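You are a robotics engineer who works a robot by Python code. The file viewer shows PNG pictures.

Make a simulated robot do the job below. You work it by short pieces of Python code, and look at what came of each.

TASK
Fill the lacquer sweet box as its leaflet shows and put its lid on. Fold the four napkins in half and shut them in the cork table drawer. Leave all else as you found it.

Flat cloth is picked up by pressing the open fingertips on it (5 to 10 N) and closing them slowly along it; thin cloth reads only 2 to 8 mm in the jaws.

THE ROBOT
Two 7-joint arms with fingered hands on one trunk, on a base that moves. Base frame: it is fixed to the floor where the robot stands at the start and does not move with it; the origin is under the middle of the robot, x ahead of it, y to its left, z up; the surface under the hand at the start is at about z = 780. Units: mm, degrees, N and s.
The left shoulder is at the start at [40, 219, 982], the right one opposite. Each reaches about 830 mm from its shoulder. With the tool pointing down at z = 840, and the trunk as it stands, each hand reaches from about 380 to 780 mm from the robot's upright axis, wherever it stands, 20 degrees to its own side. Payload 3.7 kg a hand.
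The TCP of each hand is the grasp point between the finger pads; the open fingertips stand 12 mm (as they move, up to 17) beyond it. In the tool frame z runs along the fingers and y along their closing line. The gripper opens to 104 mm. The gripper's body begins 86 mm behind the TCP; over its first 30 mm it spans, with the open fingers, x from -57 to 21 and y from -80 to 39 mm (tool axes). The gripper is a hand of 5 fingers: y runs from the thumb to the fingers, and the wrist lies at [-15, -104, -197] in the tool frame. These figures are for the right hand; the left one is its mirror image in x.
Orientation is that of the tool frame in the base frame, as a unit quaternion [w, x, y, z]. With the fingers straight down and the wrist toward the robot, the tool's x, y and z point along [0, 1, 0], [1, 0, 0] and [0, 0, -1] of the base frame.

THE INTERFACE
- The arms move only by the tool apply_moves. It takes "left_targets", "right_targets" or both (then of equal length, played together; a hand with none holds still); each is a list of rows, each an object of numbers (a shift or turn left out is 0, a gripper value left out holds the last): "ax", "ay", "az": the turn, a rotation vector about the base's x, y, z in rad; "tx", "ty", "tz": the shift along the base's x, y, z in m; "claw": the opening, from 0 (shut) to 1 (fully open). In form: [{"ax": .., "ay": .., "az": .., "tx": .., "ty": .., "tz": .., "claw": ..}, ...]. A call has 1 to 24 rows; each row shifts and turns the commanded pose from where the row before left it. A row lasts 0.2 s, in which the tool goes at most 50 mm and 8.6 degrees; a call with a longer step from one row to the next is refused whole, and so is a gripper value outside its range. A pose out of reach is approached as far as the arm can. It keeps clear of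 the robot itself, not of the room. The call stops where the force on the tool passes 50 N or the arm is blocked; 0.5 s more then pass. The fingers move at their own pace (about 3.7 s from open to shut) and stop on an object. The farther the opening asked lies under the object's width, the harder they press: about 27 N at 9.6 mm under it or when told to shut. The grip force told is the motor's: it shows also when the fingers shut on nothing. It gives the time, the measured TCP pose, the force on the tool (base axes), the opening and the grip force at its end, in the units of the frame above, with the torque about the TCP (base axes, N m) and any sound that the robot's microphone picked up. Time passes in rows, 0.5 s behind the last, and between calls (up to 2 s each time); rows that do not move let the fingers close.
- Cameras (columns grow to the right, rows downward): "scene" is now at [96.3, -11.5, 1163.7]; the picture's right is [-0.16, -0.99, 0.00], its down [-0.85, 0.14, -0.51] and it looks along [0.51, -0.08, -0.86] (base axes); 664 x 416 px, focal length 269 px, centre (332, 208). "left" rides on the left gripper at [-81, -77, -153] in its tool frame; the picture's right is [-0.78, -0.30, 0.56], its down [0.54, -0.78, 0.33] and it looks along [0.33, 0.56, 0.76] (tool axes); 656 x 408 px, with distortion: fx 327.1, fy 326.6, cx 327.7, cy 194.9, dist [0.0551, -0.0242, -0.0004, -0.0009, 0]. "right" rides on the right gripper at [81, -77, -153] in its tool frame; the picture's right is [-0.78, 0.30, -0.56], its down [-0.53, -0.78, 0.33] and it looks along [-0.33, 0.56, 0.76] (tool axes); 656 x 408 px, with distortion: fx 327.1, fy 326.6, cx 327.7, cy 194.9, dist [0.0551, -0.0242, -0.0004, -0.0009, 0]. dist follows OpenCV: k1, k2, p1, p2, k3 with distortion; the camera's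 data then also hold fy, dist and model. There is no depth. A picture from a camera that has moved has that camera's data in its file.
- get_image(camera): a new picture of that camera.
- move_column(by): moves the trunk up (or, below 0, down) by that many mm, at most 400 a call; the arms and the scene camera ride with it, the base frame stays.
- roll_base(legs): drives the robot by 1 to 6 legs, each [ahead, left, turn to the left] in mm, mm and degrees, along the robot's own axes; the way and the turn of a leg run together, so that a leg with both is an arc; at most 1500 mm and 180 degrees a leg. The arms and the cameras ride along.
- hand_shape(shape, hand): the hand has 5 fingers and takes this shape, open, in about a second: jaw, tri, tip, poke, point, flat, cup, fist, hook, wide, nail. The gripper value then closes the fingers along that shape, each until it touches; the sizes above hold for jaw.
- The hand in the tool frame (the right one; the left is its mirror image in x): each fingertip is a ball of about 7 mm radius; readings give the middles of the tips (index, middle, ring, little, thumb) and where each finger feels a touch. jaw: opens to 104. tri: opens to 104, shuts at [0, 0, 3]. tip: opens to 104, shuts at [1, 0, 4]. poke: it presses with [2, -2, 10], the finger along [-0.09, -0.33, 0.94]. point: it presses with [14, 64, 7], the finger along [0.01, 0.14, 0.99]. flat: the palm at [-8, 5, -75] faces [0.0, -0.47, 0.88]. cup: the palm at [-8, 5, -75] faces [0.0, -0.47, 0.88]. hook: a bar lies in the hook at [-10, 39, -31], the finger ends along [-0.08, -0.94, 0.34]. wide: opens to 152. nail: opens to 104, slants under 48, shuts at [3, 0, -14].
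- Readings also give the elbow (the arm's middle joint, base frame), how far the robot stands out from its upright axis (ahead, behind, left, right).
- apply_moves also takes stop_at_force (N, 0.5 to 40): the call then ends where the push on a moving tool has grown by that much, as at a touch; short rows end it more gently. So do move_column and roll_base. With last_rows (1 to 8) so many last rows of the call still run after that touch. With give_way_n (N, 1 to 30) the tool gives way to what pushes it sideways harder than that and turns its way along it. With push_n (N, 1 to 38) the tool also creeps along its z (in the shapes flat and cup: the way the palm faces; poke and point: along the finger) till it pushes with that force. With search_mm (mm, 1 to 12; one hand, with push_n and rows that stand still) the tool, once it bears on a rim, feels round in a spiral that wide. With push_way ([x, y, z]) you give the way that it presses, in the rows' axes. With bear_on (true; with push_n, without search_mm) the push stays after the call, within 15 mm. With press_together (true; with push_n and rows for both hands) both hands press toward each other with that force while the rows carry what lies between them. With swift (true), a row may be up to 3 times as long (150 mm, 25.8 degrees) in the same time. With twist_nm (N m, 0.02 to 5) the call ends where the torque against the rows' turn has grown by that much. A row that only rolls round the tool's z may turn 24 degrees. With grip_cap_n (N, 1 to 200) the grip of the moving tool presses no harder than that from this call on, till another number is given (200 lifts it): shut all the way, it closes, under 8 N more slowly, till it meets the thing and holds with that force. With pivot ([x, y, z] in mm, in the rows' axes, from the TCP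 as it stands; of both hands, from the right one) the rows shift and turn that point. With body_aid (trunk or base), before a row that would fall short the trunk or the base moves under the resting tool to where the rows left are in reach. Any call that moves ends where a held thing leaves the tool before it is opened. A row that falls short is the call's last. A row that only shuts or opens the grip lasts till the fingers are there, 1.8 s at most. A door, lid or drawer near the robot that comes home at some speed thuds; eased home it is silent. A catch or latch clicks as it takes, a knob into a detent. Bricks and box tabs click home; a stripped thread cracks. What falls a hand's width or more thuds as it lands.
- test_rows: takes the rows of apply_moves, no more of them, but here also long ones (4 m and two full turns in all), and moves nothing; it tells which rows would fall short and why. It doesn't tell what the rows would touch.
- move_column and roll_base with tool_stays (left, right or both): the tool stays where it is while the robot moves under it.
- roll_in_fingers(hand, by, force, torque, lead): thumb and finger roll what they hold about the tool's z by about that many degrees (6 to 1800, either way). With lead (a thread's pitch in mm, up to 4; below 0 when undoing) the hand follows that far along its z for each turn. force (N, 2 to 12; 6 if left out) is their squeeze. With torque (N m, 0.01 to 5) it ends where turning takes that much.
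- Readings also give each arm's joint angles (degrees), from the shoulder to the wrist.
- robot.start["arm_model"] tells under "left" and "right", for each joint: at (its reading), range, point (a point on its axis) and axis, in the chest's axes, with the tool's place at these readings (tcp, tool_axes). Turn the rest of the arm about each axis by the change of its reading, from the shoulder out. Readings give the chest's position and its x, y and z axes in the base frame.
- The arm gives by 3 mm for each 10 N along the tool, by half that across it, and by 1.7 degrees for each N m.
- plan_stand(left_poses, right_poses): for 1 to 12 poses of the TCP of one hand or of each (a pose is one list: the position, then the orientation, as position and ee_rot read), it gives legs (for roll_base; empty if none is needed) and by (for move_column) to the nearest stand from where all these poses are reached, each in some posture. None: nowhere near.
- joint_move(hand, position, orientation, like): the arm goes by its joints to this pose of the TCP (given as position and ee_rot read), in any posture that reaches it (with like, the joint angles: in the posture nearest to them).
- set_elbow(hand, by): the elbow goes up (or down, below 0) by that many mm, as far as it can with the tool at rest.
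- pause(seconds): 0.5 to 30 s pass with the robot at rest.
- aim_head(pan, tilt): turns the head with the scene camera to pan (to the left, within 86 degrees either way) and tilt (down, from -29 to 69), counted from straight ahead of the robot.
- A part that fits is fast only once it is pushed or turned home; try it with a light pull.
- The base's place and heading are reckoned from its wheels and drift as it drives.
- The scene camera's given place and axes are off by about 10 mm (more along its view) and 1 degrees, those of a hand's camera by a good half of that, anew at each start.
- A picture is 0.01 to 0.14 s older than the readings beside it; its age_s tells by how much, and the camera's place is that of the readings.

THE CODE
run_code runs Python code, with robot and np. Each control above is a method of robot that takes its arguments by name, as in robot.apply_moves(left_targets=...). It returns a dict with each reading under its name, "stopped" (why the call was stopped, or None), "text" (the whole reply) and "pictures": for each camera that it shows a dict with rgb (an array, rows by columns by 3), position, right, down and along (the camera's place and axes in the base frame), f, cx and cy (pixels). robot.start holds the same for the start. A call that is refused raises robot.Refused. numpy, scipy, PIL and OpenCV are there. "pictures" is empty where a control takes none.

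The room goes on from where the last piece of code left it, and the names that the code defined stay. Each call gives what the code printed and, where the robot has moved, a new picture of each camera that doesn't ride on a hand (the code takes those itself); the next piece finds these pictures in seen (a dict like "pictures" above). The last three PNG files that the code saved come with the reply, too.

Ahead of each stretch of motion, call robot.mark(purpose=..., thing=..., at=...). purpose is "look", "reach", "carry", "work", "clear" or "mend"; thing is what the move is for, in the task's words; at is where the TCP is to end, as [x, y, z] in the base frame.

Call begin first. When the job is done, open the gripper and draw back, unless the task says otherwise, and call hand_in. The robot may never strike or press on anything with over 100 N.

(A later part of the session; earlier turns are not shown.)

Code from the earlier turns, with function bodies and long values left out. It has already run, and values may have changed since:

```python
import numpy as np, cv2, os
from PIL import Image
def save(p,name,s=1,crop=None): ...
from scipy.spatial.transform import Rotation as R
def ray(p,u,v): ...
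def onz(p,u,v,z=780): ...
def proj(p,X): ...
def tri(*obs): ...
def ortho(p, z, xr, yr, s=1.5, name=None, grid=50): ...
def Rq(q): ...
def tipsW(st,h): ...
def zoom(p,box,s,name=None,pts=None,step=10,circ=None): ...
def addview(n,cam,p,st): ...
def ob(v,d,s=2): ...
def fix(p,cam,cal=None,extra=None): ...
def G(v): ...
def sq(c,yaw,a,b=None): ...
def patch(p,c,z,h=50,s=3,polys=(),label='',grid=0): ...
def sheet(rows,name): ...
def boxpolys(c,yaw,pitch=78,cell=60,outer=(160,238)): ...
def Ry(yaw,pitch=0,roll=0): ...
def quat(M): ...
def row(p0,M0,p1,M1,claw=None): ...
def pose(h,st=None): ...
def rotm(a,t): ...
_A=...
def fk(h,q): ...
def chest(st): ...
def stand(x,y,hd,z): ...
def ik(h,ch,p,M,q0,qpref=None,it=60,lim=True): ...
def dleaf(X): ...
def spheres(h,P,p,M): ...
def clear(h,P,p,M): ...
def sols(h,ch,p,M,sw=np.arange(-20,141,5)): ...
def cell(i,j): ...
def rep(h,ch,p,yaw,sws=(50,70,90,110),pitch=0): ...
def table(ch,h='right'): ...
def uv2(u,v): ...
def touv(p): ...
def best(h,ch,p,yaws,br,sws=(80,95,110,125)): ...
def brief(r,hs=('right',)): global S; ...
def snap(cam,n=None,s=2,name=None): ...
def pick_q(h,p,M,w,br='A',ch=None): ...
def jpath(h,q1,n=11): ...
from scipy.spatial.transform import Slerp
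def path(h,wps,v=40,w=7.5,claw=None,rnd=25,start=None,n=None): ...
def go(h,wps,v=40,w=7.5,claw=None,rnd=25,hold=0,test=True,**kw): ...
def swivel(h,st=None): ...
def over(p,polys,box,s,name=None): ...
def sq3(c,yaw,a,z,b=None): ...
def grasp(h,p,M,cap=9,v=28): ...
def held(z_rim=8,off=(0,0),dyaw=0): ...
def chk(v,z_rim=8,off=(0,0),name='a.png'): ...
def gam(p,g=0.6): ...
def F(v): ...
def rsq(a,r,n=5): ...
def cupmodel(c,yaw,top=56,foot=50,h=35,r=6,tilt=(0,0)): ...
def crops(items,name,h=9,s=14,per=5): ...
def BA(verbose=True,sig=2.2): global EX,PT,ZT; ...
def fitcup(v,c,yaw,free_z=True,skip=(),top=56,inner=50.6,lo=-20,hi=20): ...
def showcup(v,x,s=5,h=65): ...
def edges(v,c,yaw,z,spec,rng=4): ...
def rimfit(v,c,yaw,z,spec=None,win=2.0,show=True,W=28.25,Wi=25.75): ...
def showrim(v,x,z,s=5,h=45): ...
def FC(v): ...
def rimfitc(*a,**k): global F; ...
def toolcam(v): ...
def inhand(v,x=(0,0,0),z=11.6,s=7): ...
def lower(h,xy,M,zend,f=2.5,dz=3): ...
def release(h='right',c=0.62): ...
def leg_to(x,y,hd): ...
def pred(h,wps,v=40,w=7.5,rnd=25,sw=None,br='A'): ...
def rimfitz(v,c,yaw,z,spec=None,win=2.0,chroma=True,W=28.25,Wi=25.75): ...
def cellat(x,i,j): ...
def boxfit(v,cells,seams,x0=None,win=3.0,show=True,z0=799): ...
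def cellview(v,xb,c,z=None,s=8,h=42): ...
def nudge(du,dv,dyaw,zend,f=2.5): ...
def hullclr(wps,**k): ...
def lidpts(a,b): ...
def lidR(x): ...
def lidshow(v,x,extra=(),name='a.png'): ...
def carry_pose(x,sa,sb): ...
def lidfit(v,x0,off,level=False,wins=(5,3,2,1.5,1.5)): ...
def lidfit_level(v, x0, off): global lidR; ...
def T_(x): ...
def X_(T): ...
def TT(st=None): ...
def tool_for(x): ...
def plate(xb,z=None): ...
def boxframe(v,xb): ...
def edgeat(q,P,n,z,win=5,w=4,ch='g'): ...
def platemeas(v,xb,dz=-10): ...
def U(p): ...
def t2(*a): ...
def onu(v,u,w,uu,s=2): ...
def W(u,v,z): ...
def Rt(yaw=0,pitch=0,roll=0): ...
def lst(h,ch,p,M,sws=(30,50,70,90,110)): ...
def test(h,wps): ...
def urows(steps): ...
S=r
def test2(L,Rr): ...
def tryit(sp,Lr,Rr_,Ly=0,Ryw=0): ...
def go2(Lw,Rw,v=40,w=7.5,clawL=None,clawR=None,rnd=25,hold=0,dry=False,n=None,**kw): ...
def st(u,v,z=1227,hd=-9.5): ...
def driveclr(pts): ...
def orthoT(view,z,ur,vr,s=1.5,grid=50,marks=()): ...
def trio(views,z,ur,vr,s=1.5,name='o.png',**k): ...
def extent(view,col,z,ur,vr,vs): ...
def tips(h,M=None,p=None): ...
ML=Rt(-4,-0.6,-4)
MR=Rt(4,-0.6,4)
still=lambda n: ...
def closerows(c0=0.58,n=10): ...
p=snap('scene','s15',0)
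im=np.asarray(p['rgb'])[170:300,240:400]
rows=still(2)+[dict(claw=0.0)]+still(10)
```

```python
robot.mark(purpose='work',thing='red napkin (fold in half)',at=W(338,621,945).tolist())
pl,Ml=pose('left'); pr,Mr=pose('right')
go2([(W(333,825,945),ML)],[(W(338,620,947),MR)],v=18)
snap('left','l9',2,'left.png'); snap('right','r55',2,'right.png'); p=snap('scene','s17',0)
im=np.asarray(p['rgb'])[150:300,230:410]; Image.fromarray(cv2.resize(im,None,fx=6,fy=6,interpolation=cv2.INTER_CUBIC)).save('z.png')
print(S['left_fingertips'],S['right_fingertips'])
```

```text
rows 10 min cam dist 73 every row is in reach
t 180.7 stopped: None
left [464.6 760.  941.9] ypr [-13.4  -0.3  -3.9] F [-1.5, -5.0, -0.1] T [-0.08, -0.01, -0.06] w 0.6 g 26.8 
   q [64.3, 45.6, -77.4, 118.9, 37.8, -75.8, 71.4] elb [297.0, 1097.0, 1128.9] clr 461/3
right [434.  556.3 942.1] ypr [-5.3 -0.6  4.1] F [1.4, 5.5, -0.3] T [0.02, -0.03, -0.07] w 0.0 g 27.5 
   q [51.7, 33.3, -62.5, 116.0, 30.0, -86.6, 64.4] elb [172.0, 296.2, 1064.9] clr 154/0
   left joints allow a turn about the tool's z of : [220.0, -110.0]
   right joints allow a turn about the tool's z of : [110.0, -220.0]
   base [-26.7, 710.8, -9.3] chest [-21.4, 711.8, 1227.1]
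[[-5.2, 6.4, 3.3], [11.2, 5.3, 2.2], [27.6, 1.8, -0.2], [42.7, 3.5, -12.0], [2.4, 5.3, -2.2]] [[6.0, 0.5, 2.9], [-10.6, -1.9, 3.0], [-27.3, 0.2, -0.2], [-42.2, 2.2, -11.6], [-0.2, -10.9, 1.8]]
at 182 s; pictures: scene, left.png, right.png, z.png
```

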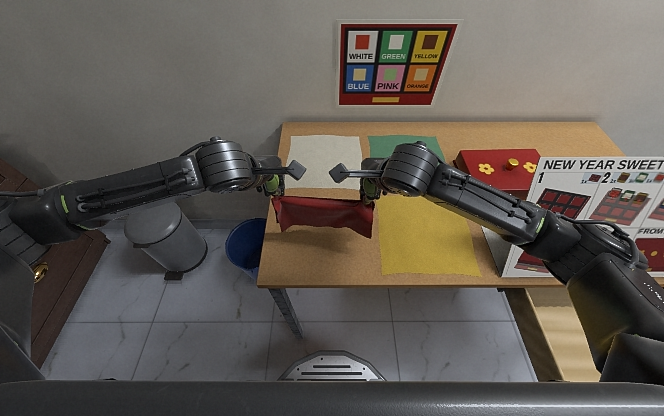

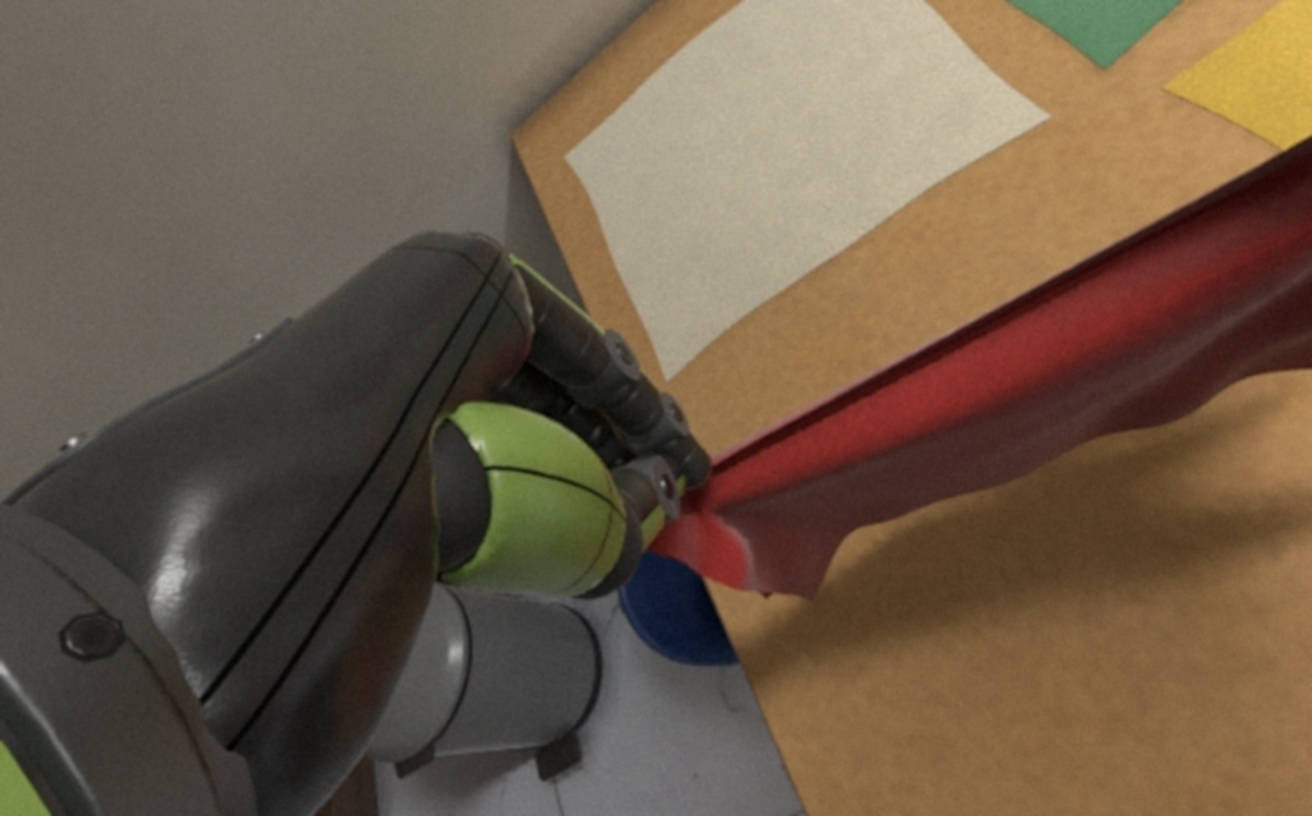

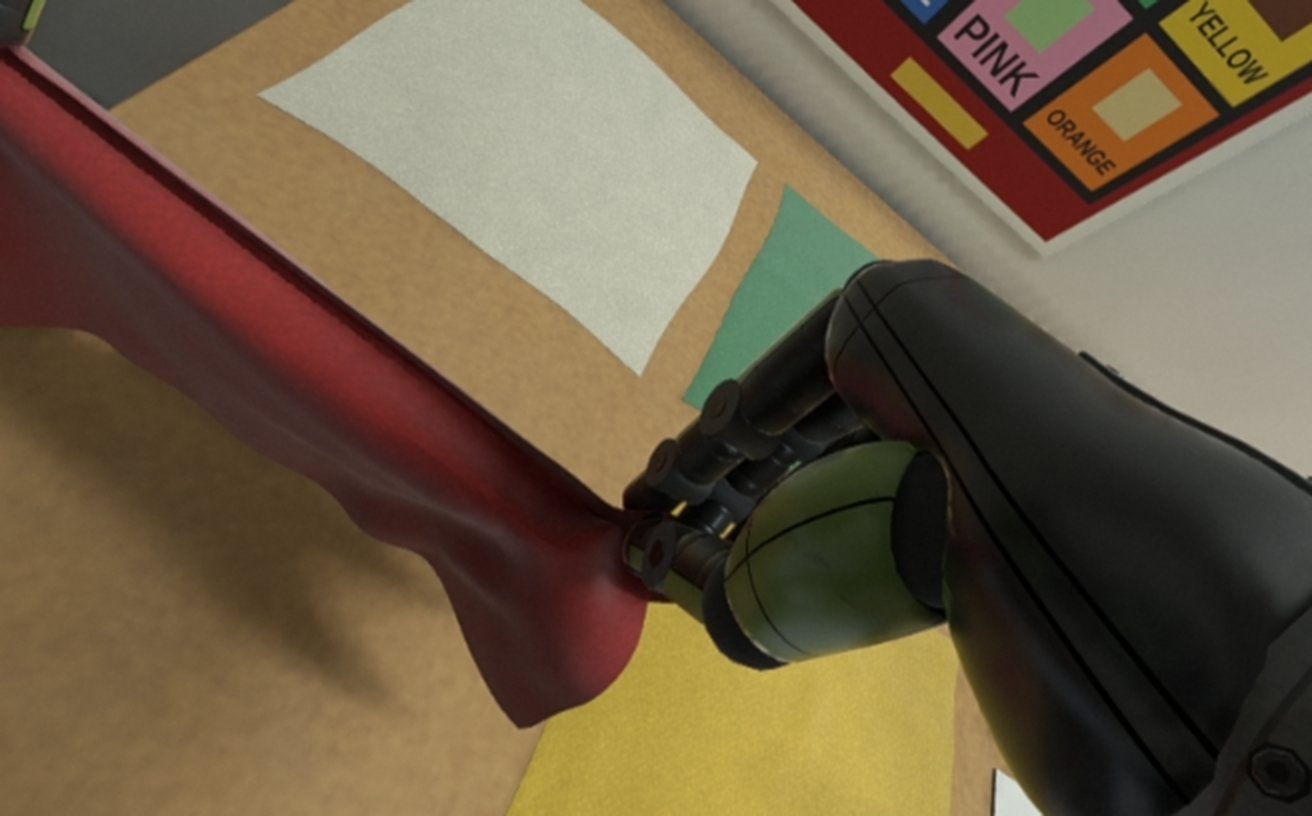

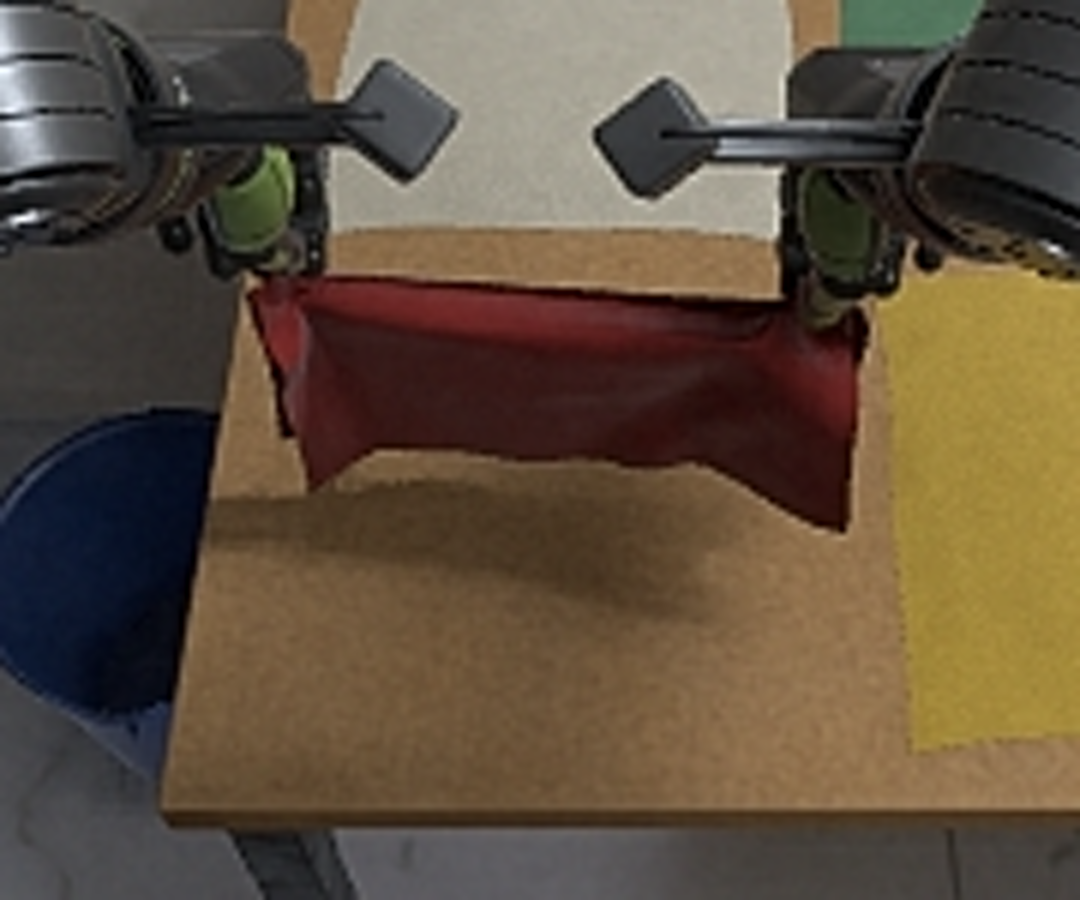

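```python
def tr(*obs):
    A=np.zeros((3,3));b=np.zeros(3);rays=[]
    for vw,x,y in obs:
        p=F(vw); P=onz(p,x,y,0.0); o=np.array(p['position']); d=np.array(P)-o; d/=np.linalg.norm(d); Mx=np.eye(3)-np.outer(d,d); A+=Mx;b+=Mx@o; rays.append((o,Mx))
    X=np.linalg.solve(A,b); return U(X),[round(float(np.linalg.norm(Mx@(X-o))),1) for o,Mx in rays]
sc=lambda x,y:('s17',230+(x+.5)/6-.5,150+(y+.5)/6-.5)
print('near-left',tr(('l9',406,300),sc(310,492)))
print('far-left',tr(('l9',383.5,298),sc(285,437)))
print('near-right',tr(('r55',260,364),sc(846,532)))
print('bottom left knee',tr(('l9',425,266),sc(372,450)))
print('bottom right knee',tr(('r55',212,277),sc(700,463)))
a=np.asarray(F('l9')['rgb'])[200:330,290:460]; b=np.asarray(F('r55')['rgb'])[220:380,190:370]
Image.fromarray(np.hstack([cv2.resize(a,(850,650),interpolation=cv2.INTER_CUBIC),cv2.resize(b,(731,650),interpolation=cv2.INTER_CUBIC)]).astype(np.uint8)).save('z.png')
```

```text
near-left (array([322., 835., 805.]), [0.8, 0.8])
far-left (array([318., 838., 857.]), [1.2, 1.2])
near-right (array([283., 601., 845.]), [2.1, 2.1])
bottom left knee (array([335., 805., 821.]), [1.0, 1.0])
bottom right knee (array([321., 661., 836.]), [0.8, 0.8])
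at 182 s; pictures: z.png
```

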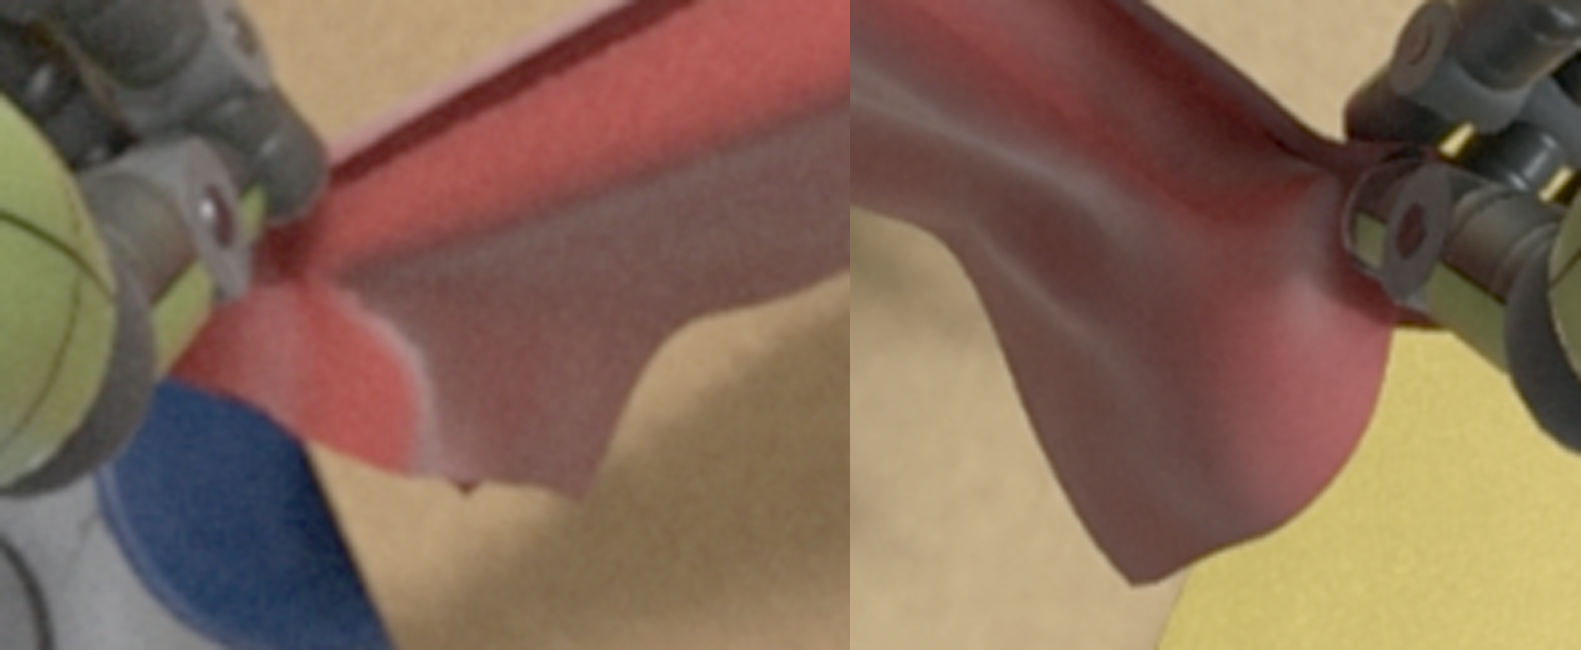

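```python
def bu(): return touv(np.r_[S['robot x, y, heading'][:2],0])
robot.mark(purpose='carry',thing='red napkin',at=W(105,-80,693).tolist())
b=bu()
go2([(W(b[0]+418,b[1]+60,945),ML)],[(W(b[0]+423,b[1]-139,947),MR)],v=25)
driveclr([(-370,380),(-400,60)])
```

```text
rows 5 min cam dist 70 every row is in reach
t 183.8 stopped: None
left [396.6 701.1 944.8] ypr [-13.3  -0.9  -3.9] F [-0.5, -1.5, -0.2] T [0.0, -0.01, 0.0] w 0.6 g 26.9 
   q [63.3, 34.9, -80.7, 126.6, 31.3, -89.4, 83.3] elb [318.1, 1046.0, 1108.8] clr 412/3
right [367.6 501.6 946.6] ypr [-5.8 -0.3  4.2] F [0.3, 1.7, -0.2] T [0.0, -0.02, -0.03] w 0.0 g 27.5 
   q [45.6, 48.2, -58.8, 130.9, 32.6, -85.6, 66.4] elb [107.9, 240.0, 1079.0] clr 197/1
   left joints allow a turn about the tool's z of : [240.0, -90.0]
   right joints allow a turn about the tool's z of : [90.0, -240.0]
   base [-26.7, 710.8, -9.3] chest [-22.2, 710.9, 1227.6]
[(197, 476), (187, 447), (166, 420), (150, 395), (139, 372), (136, 353), (140, 336), (152, 323), (169, 315), (189, 311), (208, 312)]
[(208, 312), (211, 300), (214, 291), (216, 285), (219, 283), (222, 285), (224, 288), (227, 291), (230, 294), (232, 297), (235, 300)]
at 184 s; pictures: scene
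```

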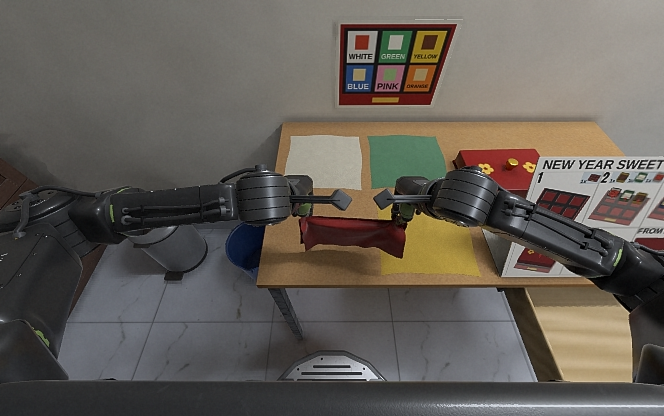

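```python
def legs_uv(pts,hd=-9.5):
    bx,by,bh=S['robot x, y, heading']; L=[]
    for p in pts:
        x,y=uv2(p[0],p[1]); h2=p[2] if len(p)>2 else hd; th=h2-bh; m=np.radians(bh+th/2); d=np.array([x-bx,y-by]); k=np.sinc(np.radians(th/2)/np.pi)
        L.append([float((d@[np.cos(m),np.sin(m)])/k),float((d@[-np.sin(m),np.cos(m)])/k),float(th)]); bx,by,bh=x,y,h2
    return L
r=brief(robot.roll_base(legs=legs_uv([(-370,380),(-400,60)])),('left','right'))
snap('scene','s18',2,'scene.png'); snap('left','l10',1,'left.png'); snap('right','r56',1,'right.png')
print(U(pose('left')[0]),U(pose('right')[0]),bu())
```

```text
t 187.1 stopped: stopped in leg 1: the held thing left the tool; the commanded pose is now the measured one
left [324.5 625.2 946. ] ypr [-13.5  -0.7  -4.2] F [-0.2, -0.1, 0.3] T [0.06, -0.03, 0.0] w 1.1 g 27.0 
   q [63.2, 34.5, -80.6, 127.1, 31.2, -90.0, 83.7] elb [247.9, 970.2, 1108.0] clr 363/3
right [295.2 424.3 946. ] ypr [-5.8 -0.   4. ] F [-0.1, -0.1, 0.3] T [-0.01, 0.01, 0.0] w 0.0 g 26.7 
   q [45.2, 49.4, -58.5, 131.5, 32.9, -85.2, 66.3] elb [32.1, 163.1, 1081.0] clr 151/2
   stopped in leg 1 : the held thing left the tool; the commanded pose is now the measured one
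   base [-97.5, 636.5, -9.2] chest [-90.5, 638.1, 1227.5]
[217. 670. 946.] [221. 467. 946.] [-201.2  611.7]
at 188 s; pictures: scene, scene.png, left.png, right.png
```

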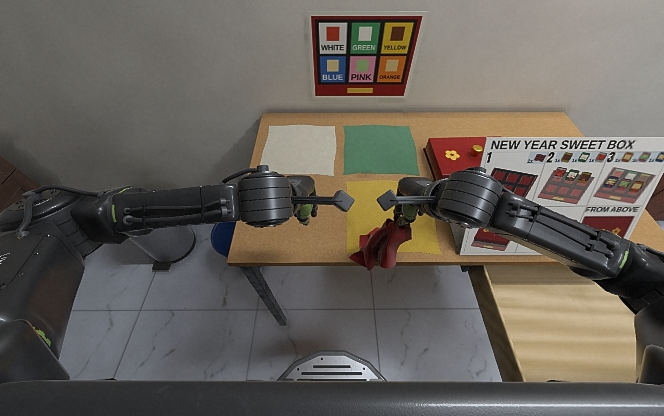

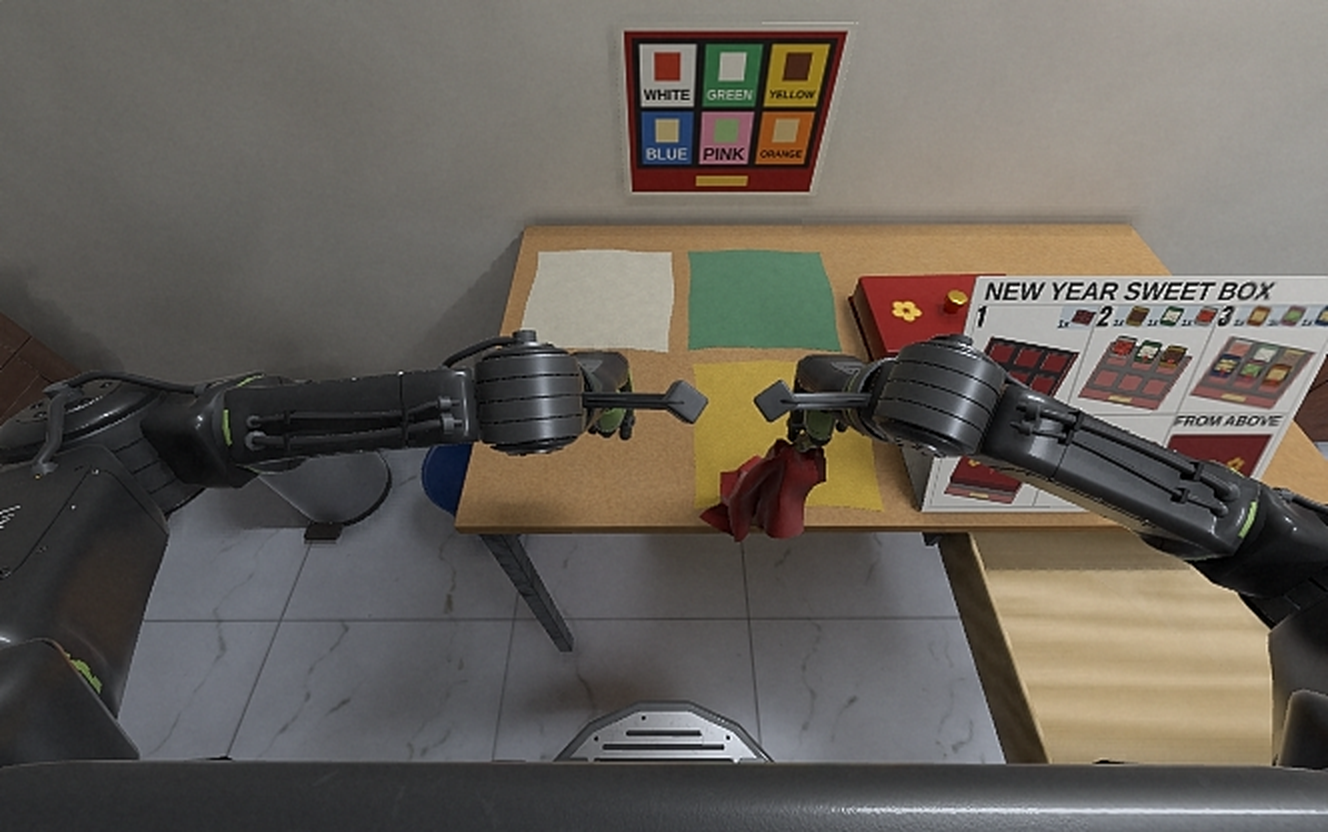

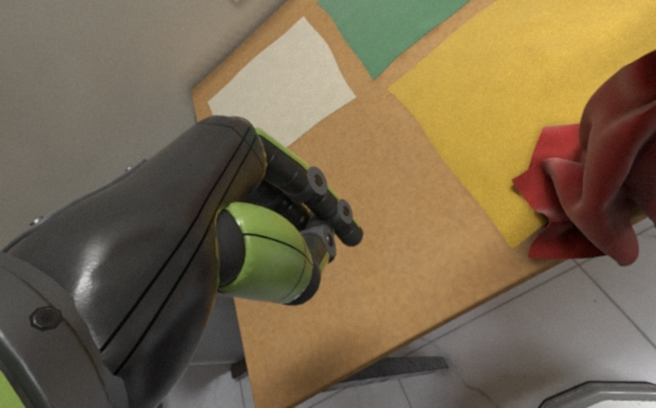

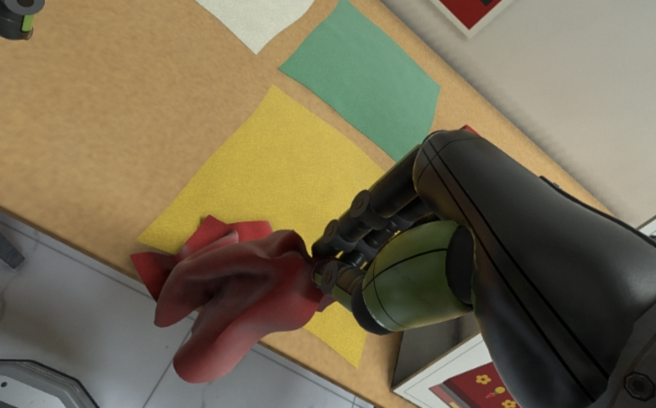

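```python
print(S['text'])
a=np.asarray(F('l10')['rgb'])[160:310,260:400]; b=np.asarray(F('r56')['rgb'])[200:350,250:400]; c=np.asarray(F('r54')['rgb'])[200:350,250:400]
Image.fromarray(np.hstack([cv2.resize(x,None,fx=4,fy=4,interpolation=cv2.INTER_CUBIC) for x in (a,b,c)]).astype(np.uint8)).save('z.png')
p=F('s18'); zoom(p,(320,190,450,290),8,'z2.png')
```

```text
time: 187.1
left_position: [324.5, 625.2, 946.0]
left_ee_rot: [0.028, 0.785, 0.618, -0.025]
left_contact_force: [-0.2, -0.1, 0.3]
left_wrist_torque: [0.06, -0.03, 0.0]
left_width: 1.1
left_finger_force: 27.0
left_shape: jaw
left_fingertips: [[-9.4, -2.7, 1.9], [11.5, -0.7, 1.4], [26.8, 3.4, 0.1], [42.7, 5.6, -11.5], [0.2, 16.9, -11.9]]
left_joint angles: [63.2, 34.5, -80.6, 127.1, 31.2, -90.0, 83.7]
left_elbow: [247.9, 970.2, 1108.0]
right_position: [295.2, 424.3, 946.0]
right_ee_rot: [-0.023, 0.742, 0.67, 0.026]
right_contact_force: [-0.1, -0.1, 0.3]
right_wrist_torque: [-0.01, 0.01, 0.0]
right_width: 0.0
right_finger_force: 26.7
right_shape: jaw
right_fingertips: [[5.7, 0.3, 2.7], [-10.6, -1.9, 3.0], [-27.3, 0.2, -0.2], [-42.2, 2.2, -11.6], [-0.2, -10.9, 1.8]]
right_joint angles: [45.2, 49.4, -58.5, 131.5, 32.9, -85.2, 66.3]
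right_elbow: [32.1, 163.1, 1081.0]
trunk travel left (down, up): [-465.0, 6.0]
robot x, y, heading: [-97.5, 636.5, -9.2]
stands out: [460.0, 290.0, 450.0, 520.0]
chest position: [-90.5, 638.1, 1227.5]
chest axes: [[0.9868, -0.162, -0.004], [0.162, 0.9868, -0.0004], [0.004, -0.0003, 1.0]]
head pan, tilt: [0.1, 55.1]
stopped in leg 1: the held thing left the tool; the commanded pose is now the measured one
at 188 s; pictures: z.png, z2.png
```

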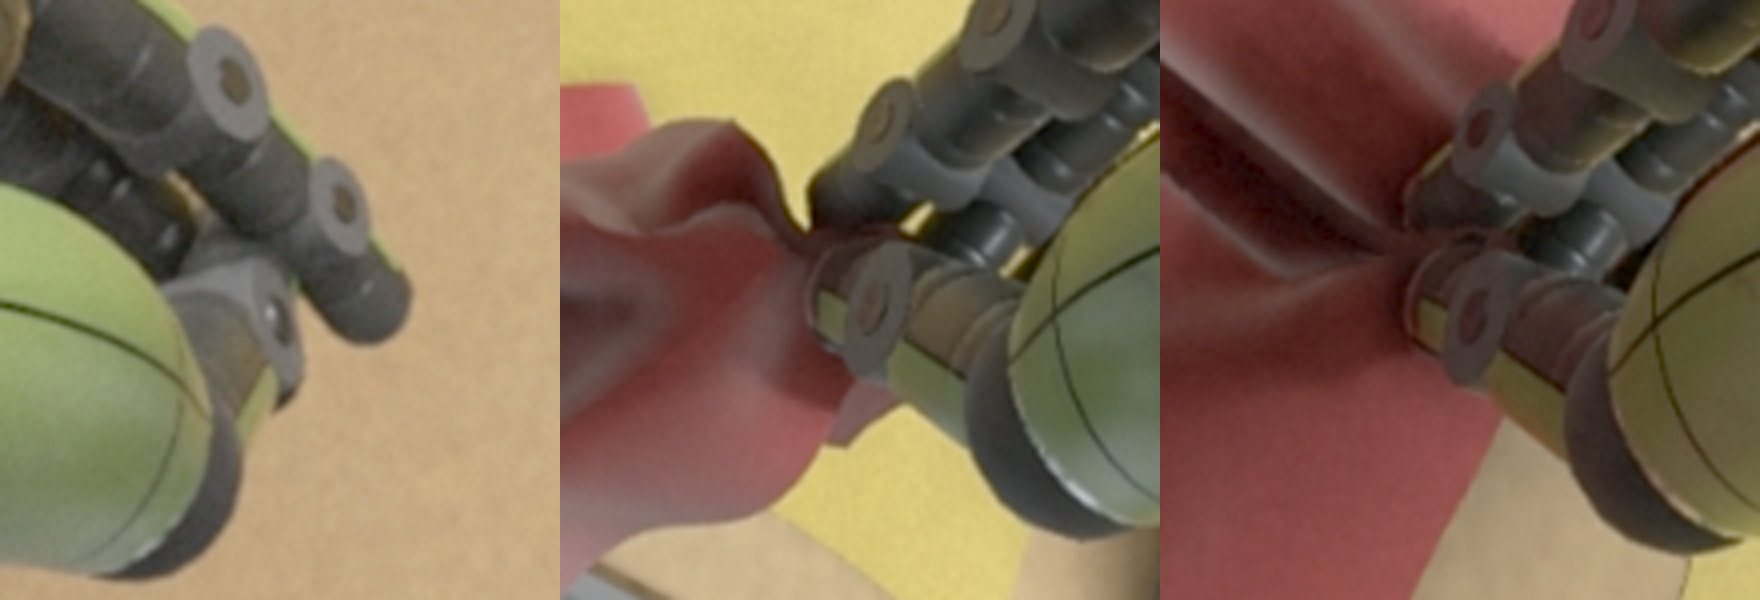

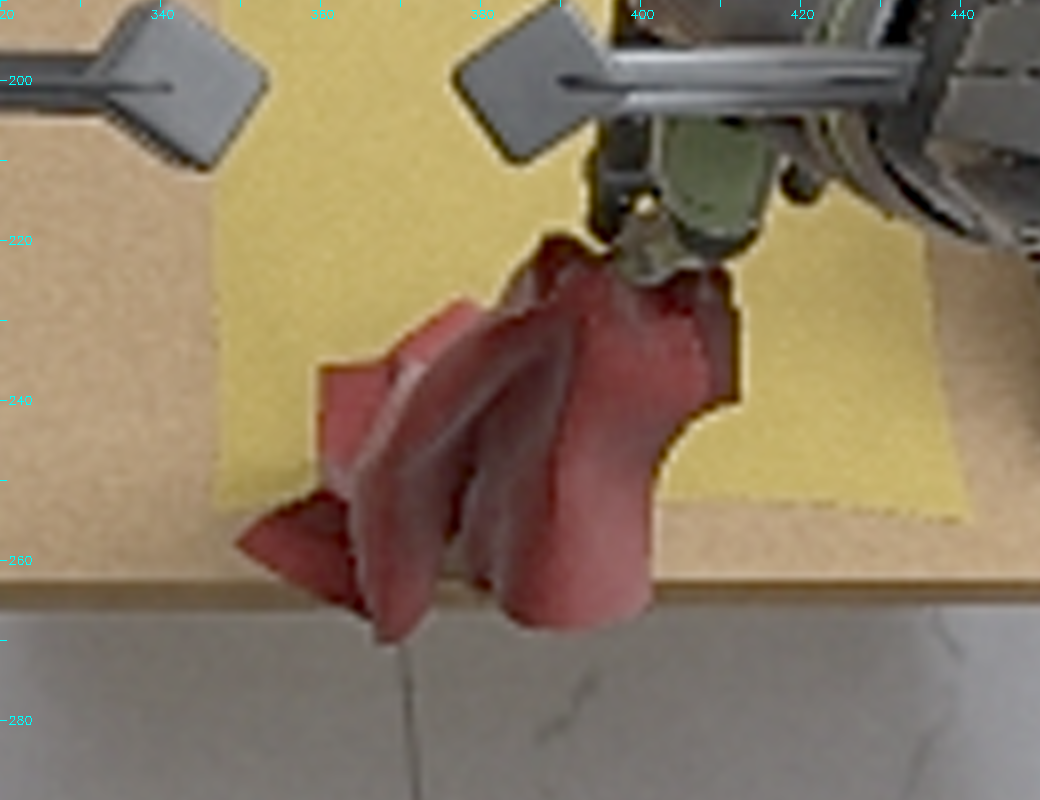

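```python
robot.mark(purpose='mend',thing='red napkin',at=W(270,720,1075).tolist())
ML=Rt(-15,-0.6,0); MR=Rt(15,-0.6,0)
pr,Mr=pose('right')
Lw=[(W(215,800,960),Rt(-20,0,0)),(W(230,930,960),Rt(-35,0,0))]
Rw=[(W(225,470,1060),Mr),(W(250,560,1085),Mr),(W(270,720,1085),Mr)]
print(pred('right',Rw))
go2(Lw,Rw,v=30,clawL=0.3,hold=4)
snap('scene','s19',2,'scene.png'); snap('left','l11',1,'left.png'); snap('right','r57',1,'right.png')
print(S['left_fingertips'],S['right_fingertips'])
```

```text
clearance [(156, 156), (168, 168), (180, 180), (198, 198), (194, 218), (180, 202), (172, 189), (173, 184), (182, 188), (199, 200), (209, 209)]
156
rows 18 min cam dist 86 every row is in reach
t 193.2 stopped: None
left [377.7 878.7 960.2] ypr [-44.7  -0.4   0.4] F [-0.4, 0.2, 0.1] T [-0.02, -0.05, 0.01] w 32.3 g 0.1 
   q [67.8, 82.4, -79.6, 116.6, 82.1, -43.5, -1.0] elb [86.9, 1146.1, 1208.1] clr 626/2
right [ 382.9  665.3 1085.3] ypr [-5.8 -0.3  4.1] F [-0.1, 0.2, -0.5] T [-0.02, -0.05, -0.01] w 0.0 g 27.4 
   q [87.4, 3.7, -77.3, 97.3, 51.3, -96.5, 84.5] elb [221.0, 362.9, 1217.9] clr 226/0
   left_mean force : [-0.4, 0.17, 0.22]
   right_mean force : [-0.19, 0.16, -0.4]
   left joints allow a turn about the tool's z of : [180.0, -150.0]
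   right joints allow a turn about the tool's z of : [80.0, -160.0]
   base [-98.4, 638.1, -9.2] chest [-92.7, 640.1, 1227.1]
[[-6.3, 23.0, 4.0], [11.3, 21.9, 3.9], [28.5, 23.5, -0.1], [43.3, 24.8, -11.5], [1.5, -24.7, 3.0]] [[5.7, 0.3, 2.7], [-10.6, -1.9, 3.0], [-27.3, 0.2, -0.2], [-42.2, 2.2, -11.6], [-0.2, -10.9, 1.8]]
at 194 s; pictures: scene, scene.png, left.png, right.png
```

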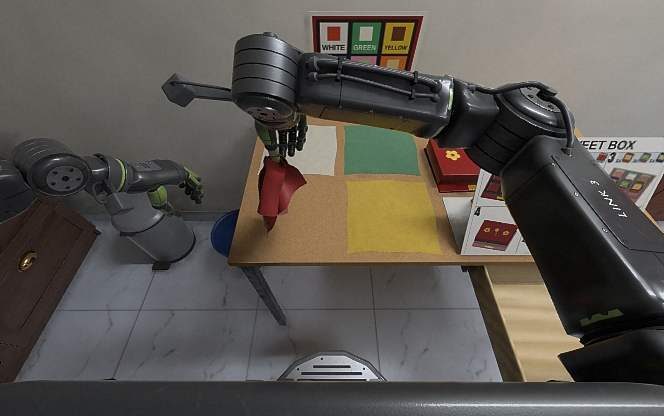

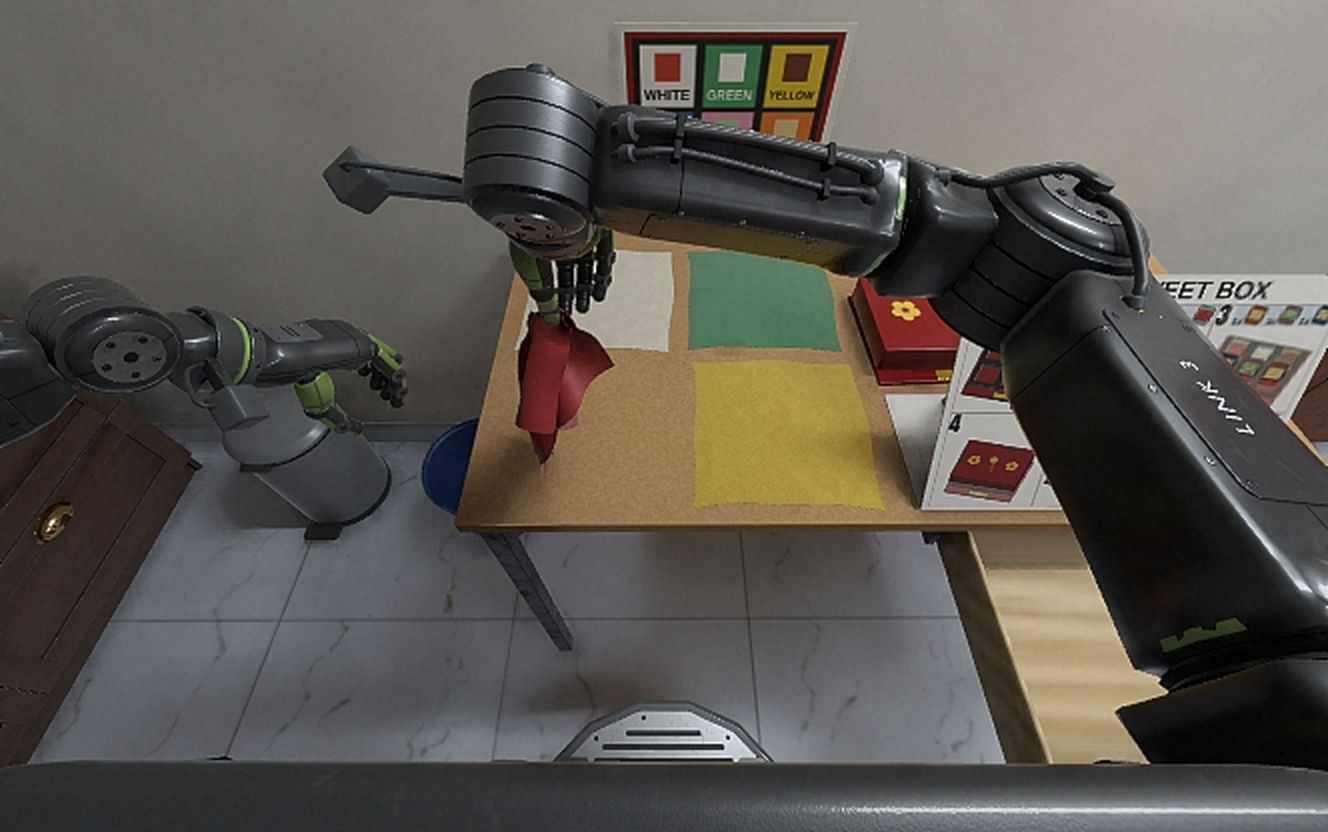

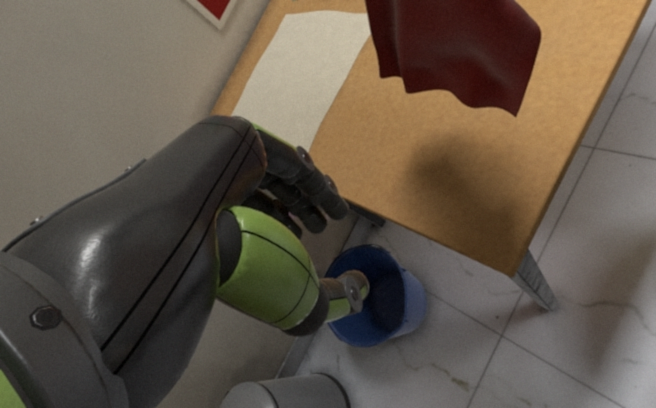

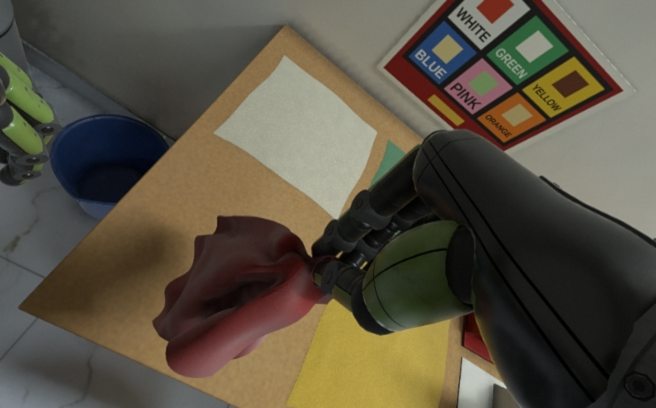

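```python
zoom(F('l11'),(350,0,570,140),5,'z1.png'); zoom(F('r57'),(135,195,355,395),4,'z2.png'); zoom(F('s19'),(240,140,330,245),8,'z3.png')
```

```text
at 194 s; pictures: z1.png, z2.png, z3.png
```

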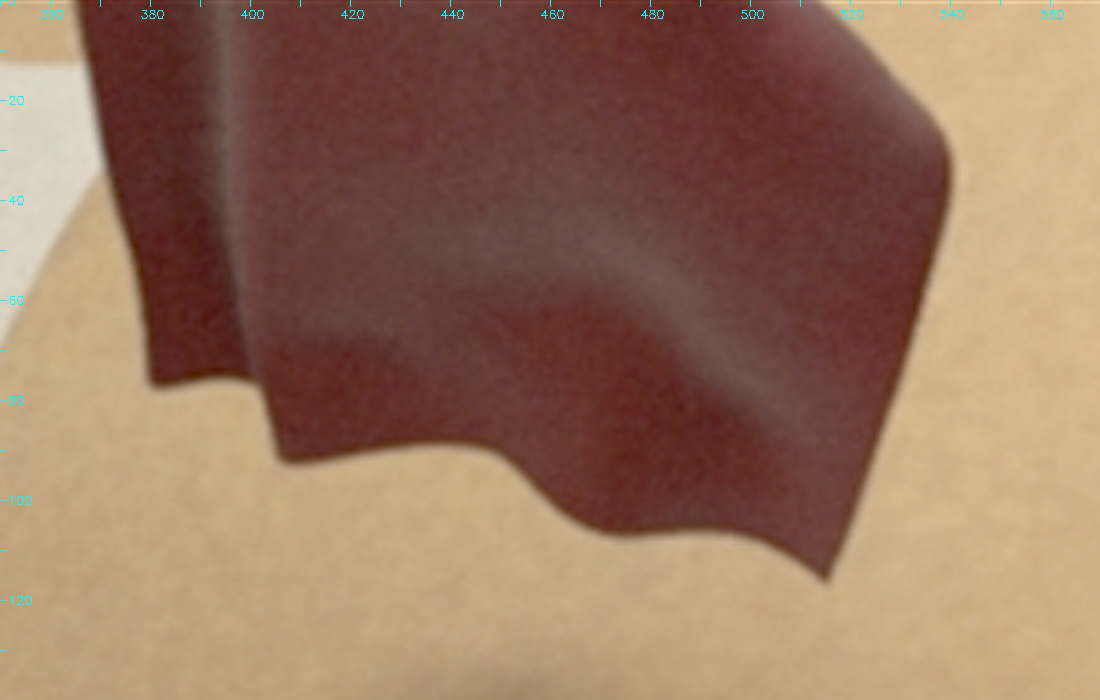

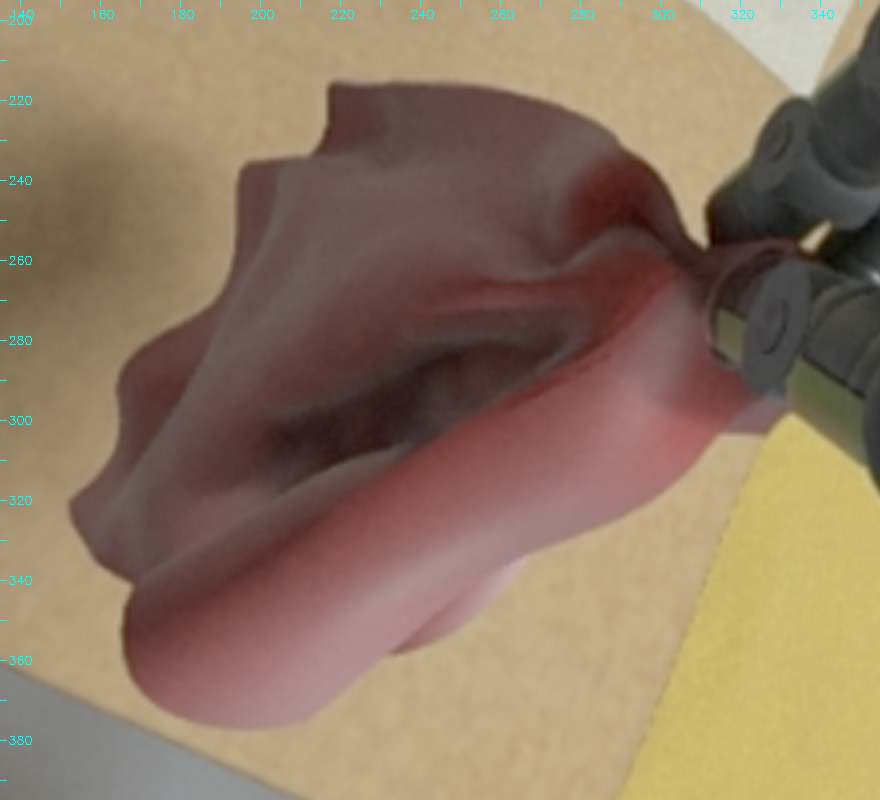

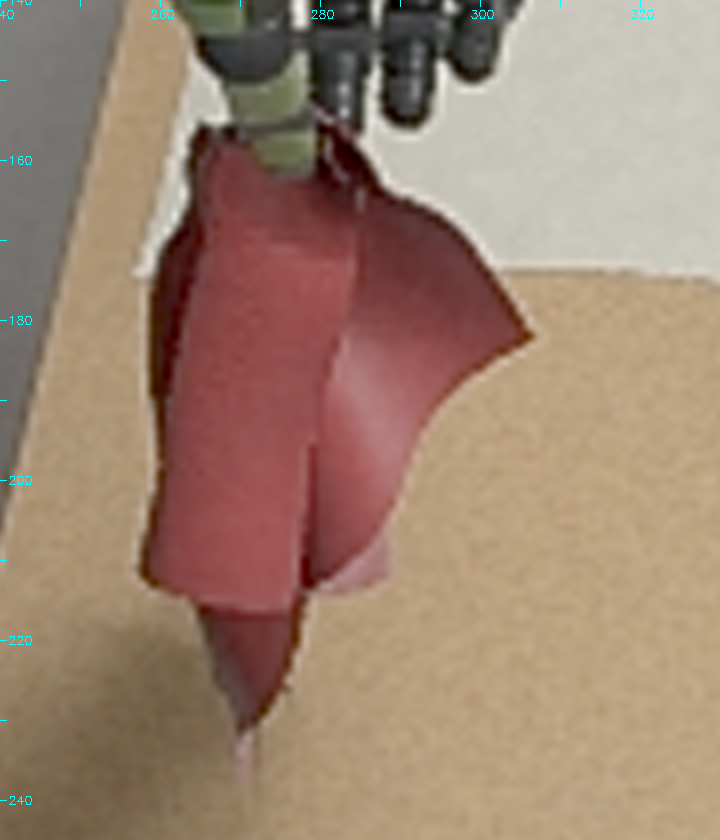

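```python
print('A near corner',tr(('l11',515.5,116),('r57',152.5,321),('s19',270.5,239)))
print('bump',tr(('l11',472,107),('r57',165,288)))
print('bump2',tr(('l11',406,92.5),('r57',195,236)))
print('far corner',tr(('l11',380,77),('r57',217,216)))
print('knee',tr(('l11',540,33),('r57',160,337)),tr(('l11',540,33),('s19',270,231)))
```

```text
A near corner (array([220., 769., 837.]), [5.0, 3.3, 2.9])
bump (array([247., 778., 856.]), [4.2, 4.2])
bump2 (array([302., 785., 876.]), [3.9, 3.9])
far corner (array([330., 779., 886.]), [3.6, 3.6])
knee (array([201., 760., 922.]), [6.4, 6.4]) (array([198., 751., 915.]), [0.5, 0.5])
at 194 s; pictures: none, as the robot has not moved
```

```python
print('flute',tr(('r57',195,377),('s19',270,216)),'D',tr(('r57',326,303),('s19',306,182)))
Tb=R.from_euler('z',-9.5,degrees=True).as_matrix()
def axes(y,z):
    z=np.array(z,float); z/=np.linalg.norm(z); y=np.array(y,float); y-=z*(y@z); y/=np.linalg.norm(y)
    return Tb@np.stack([np.cross(y,z),y,z],1)
def dirv(yaw,down): return np.array([np.cos(np.radians(yaw))*np.cos(np.radians(down)),np.sin(np.radians(yaw))*np.cos(np.radians(down)),-np.sin(np.radians(down))])
MA=axes(dirv(100,0),dirv(10,18)); A_=np.array([234,772,864.]); pre=A_-75*dirv(10,18)
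print(pre,lst('left',chest(S),W(*A_),MA,(20,40,60,80)))
Lw=[(W(150,850,920),Slerp([0,1],R.from_matrix([pose('left')[1],MA]))(0.6).as_matrix()),(W(*pre),MA)]
test('left',Lw+[(W(*A_),MA)])
rows,ps_=path('left',Lw,w=8.2); print(len(rows))
for p,M in ps_[::2]: print(U(p),U(p+M@[15,-104,-197]),U(p+M@[-81,-77,-153]))
```

```text
flute (array([191., 736., 988.]), [1.4, 1.4]) D (array([274., 671., 995.]), [0.8, 0.8])
[163.8 759.6 887.2] 20:[9, 11, -57, 97, -62, -105, 171]
every row is in reach
19
[224. 925. 958.] [ 137. 1000. 1150.] [ 110.  903. 1108.]
[210. 911. 951.] [  89.  989. 1122.] [  88.  884. 1094.]
[195. 896. 943.] [  43.  968. 1090.] [  67.  862. 1079.]
[181. 881. 936.] [   3.  937. 1058.] [  49.  839. 1065.]
[167. 867. 929.] [ -32.  897. 1027.] [  34.  814. 1053.]
[153. 852. 921.] [-57. 850. 998.] [  21.  788. 1042.]
[153. 829. 912.] [-58. 791. 973.] [  26.  754. 1031.]
[157. 804. 903.] [-47. 728. 953.] [  36.  719. 1022.]
[161. 778. 894.] [-27. 667. 939.] [  49.  686. 1015.]
[164. 760. 887.] [ -7. 624. 934.] [  58.  663. 1011.]
at 194 s; pictures: scene
```

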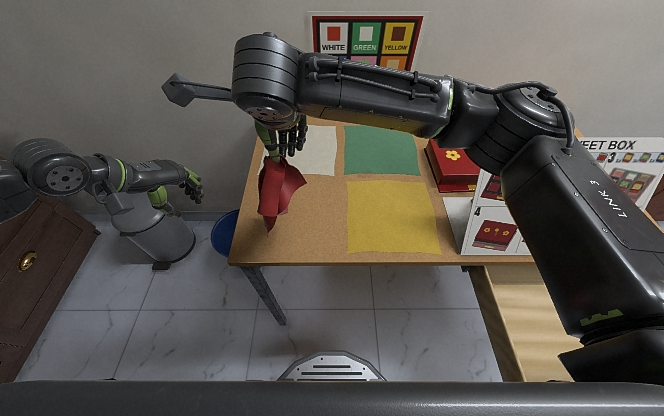

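```python
print(_A['left']['rg'])
for yaw in (10,-10,-25):
  for dn in (18,35,50):
    for cy in (100,80):
        M=axes(dirv(cy,0),dirv(yaw,dn)); s=[x for x in sols('left',chest(S),W(*A_),M,np.arange(0,101,10)) if x[1][0]>-60 and x[1][5]<0]
        b=max(s,key=lambda x:x[2]) if s else None
        print(yaw,dn,cy,'rot %.0f'%np.degrees(R.from_matrix(M@pose('left')[1].T).magnitude()),None if b is None else (b[0],np.round(b[1]).astype(int).tolist(),round(b[2])))
```

```text
[[ -66.  170.]
 [ -23.  147.]
 [-147.  147.]
 [   2.  144.]
 [-164.  164.]
 [-115.  115.]
 [-172.  172.]]
10 18 100 rot 144 (np.int64(0), [-2, 2, -42, 97, -76, -91, 165], 7)
10 18 80 rot 139 (np.int64(0), [-3, 2, -42, 95, -80, -90, 162], 10)
10 35 100 rot 140 (np.int64(0), [1, 0, -39, 104, -64, -98, 145], 17)
10 35 80 rot 130 (np.int64(0), [-2, 1, -40, 103, -69, -93, 138], 22)
10 50 100 rot 138 (np.int64(0), [5, -4, -34, 106, -55, -106, 129], 9)
10 50 80 rot 123 (np.int64(0), [1, -1, -36, 107, -61, -98, 119], 17)
-10 18 100 rot 133 (np.int64(0), [-12, 8, -34, 110, -68, -67, 160], 12)
-10 18 80 rot 129 (np.int64(0), [-13, 9, -34, 108, -73, -65, 159], 13)
-10 35 100 rot 133 (np.int64(0), [-7, 4, -32, 116, -51, -83, 138], 27)
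-10 35 80 rot 123 (np.int64(0), [-9, 6, -33, 115, -57, -76, 133], 29)
-10 50 100 rot 134 (np.int64(0), [1, -1, -29, 115, -43, -99, 124], 16)
-10 50 80 rot 119 (np.int64(0), [-3, 2, -31, 117, -48, -89, 114], 25)
-25 18 100 rot 127 (np.int64(0), [-19, 8, -22, 117, -53, -46, 147], 25)
-25 18 80 rot 121 (np.int64(0), [-20, 9, -22, 115, -61, -42, 148], 24)
-25 35 100 rot 129 (np.int64(0), [-11, 5, -23, 123, -34, -74, 126], 21)
-25 35 80 rot 118 (np.int64(0), [-14, 6, -23, 121, -41, -64, 121], 23)
-25 50 100 rot 132 (np.int64(0), [0, 0, -23, 120, -32, -97, 117], 18)
-25 50 80 rot 116 (np.int64(0), [-5, 2, -24, 121, -36, -85, 107], 23)
at 194 s; pictures: none, as the robot has not moved
```

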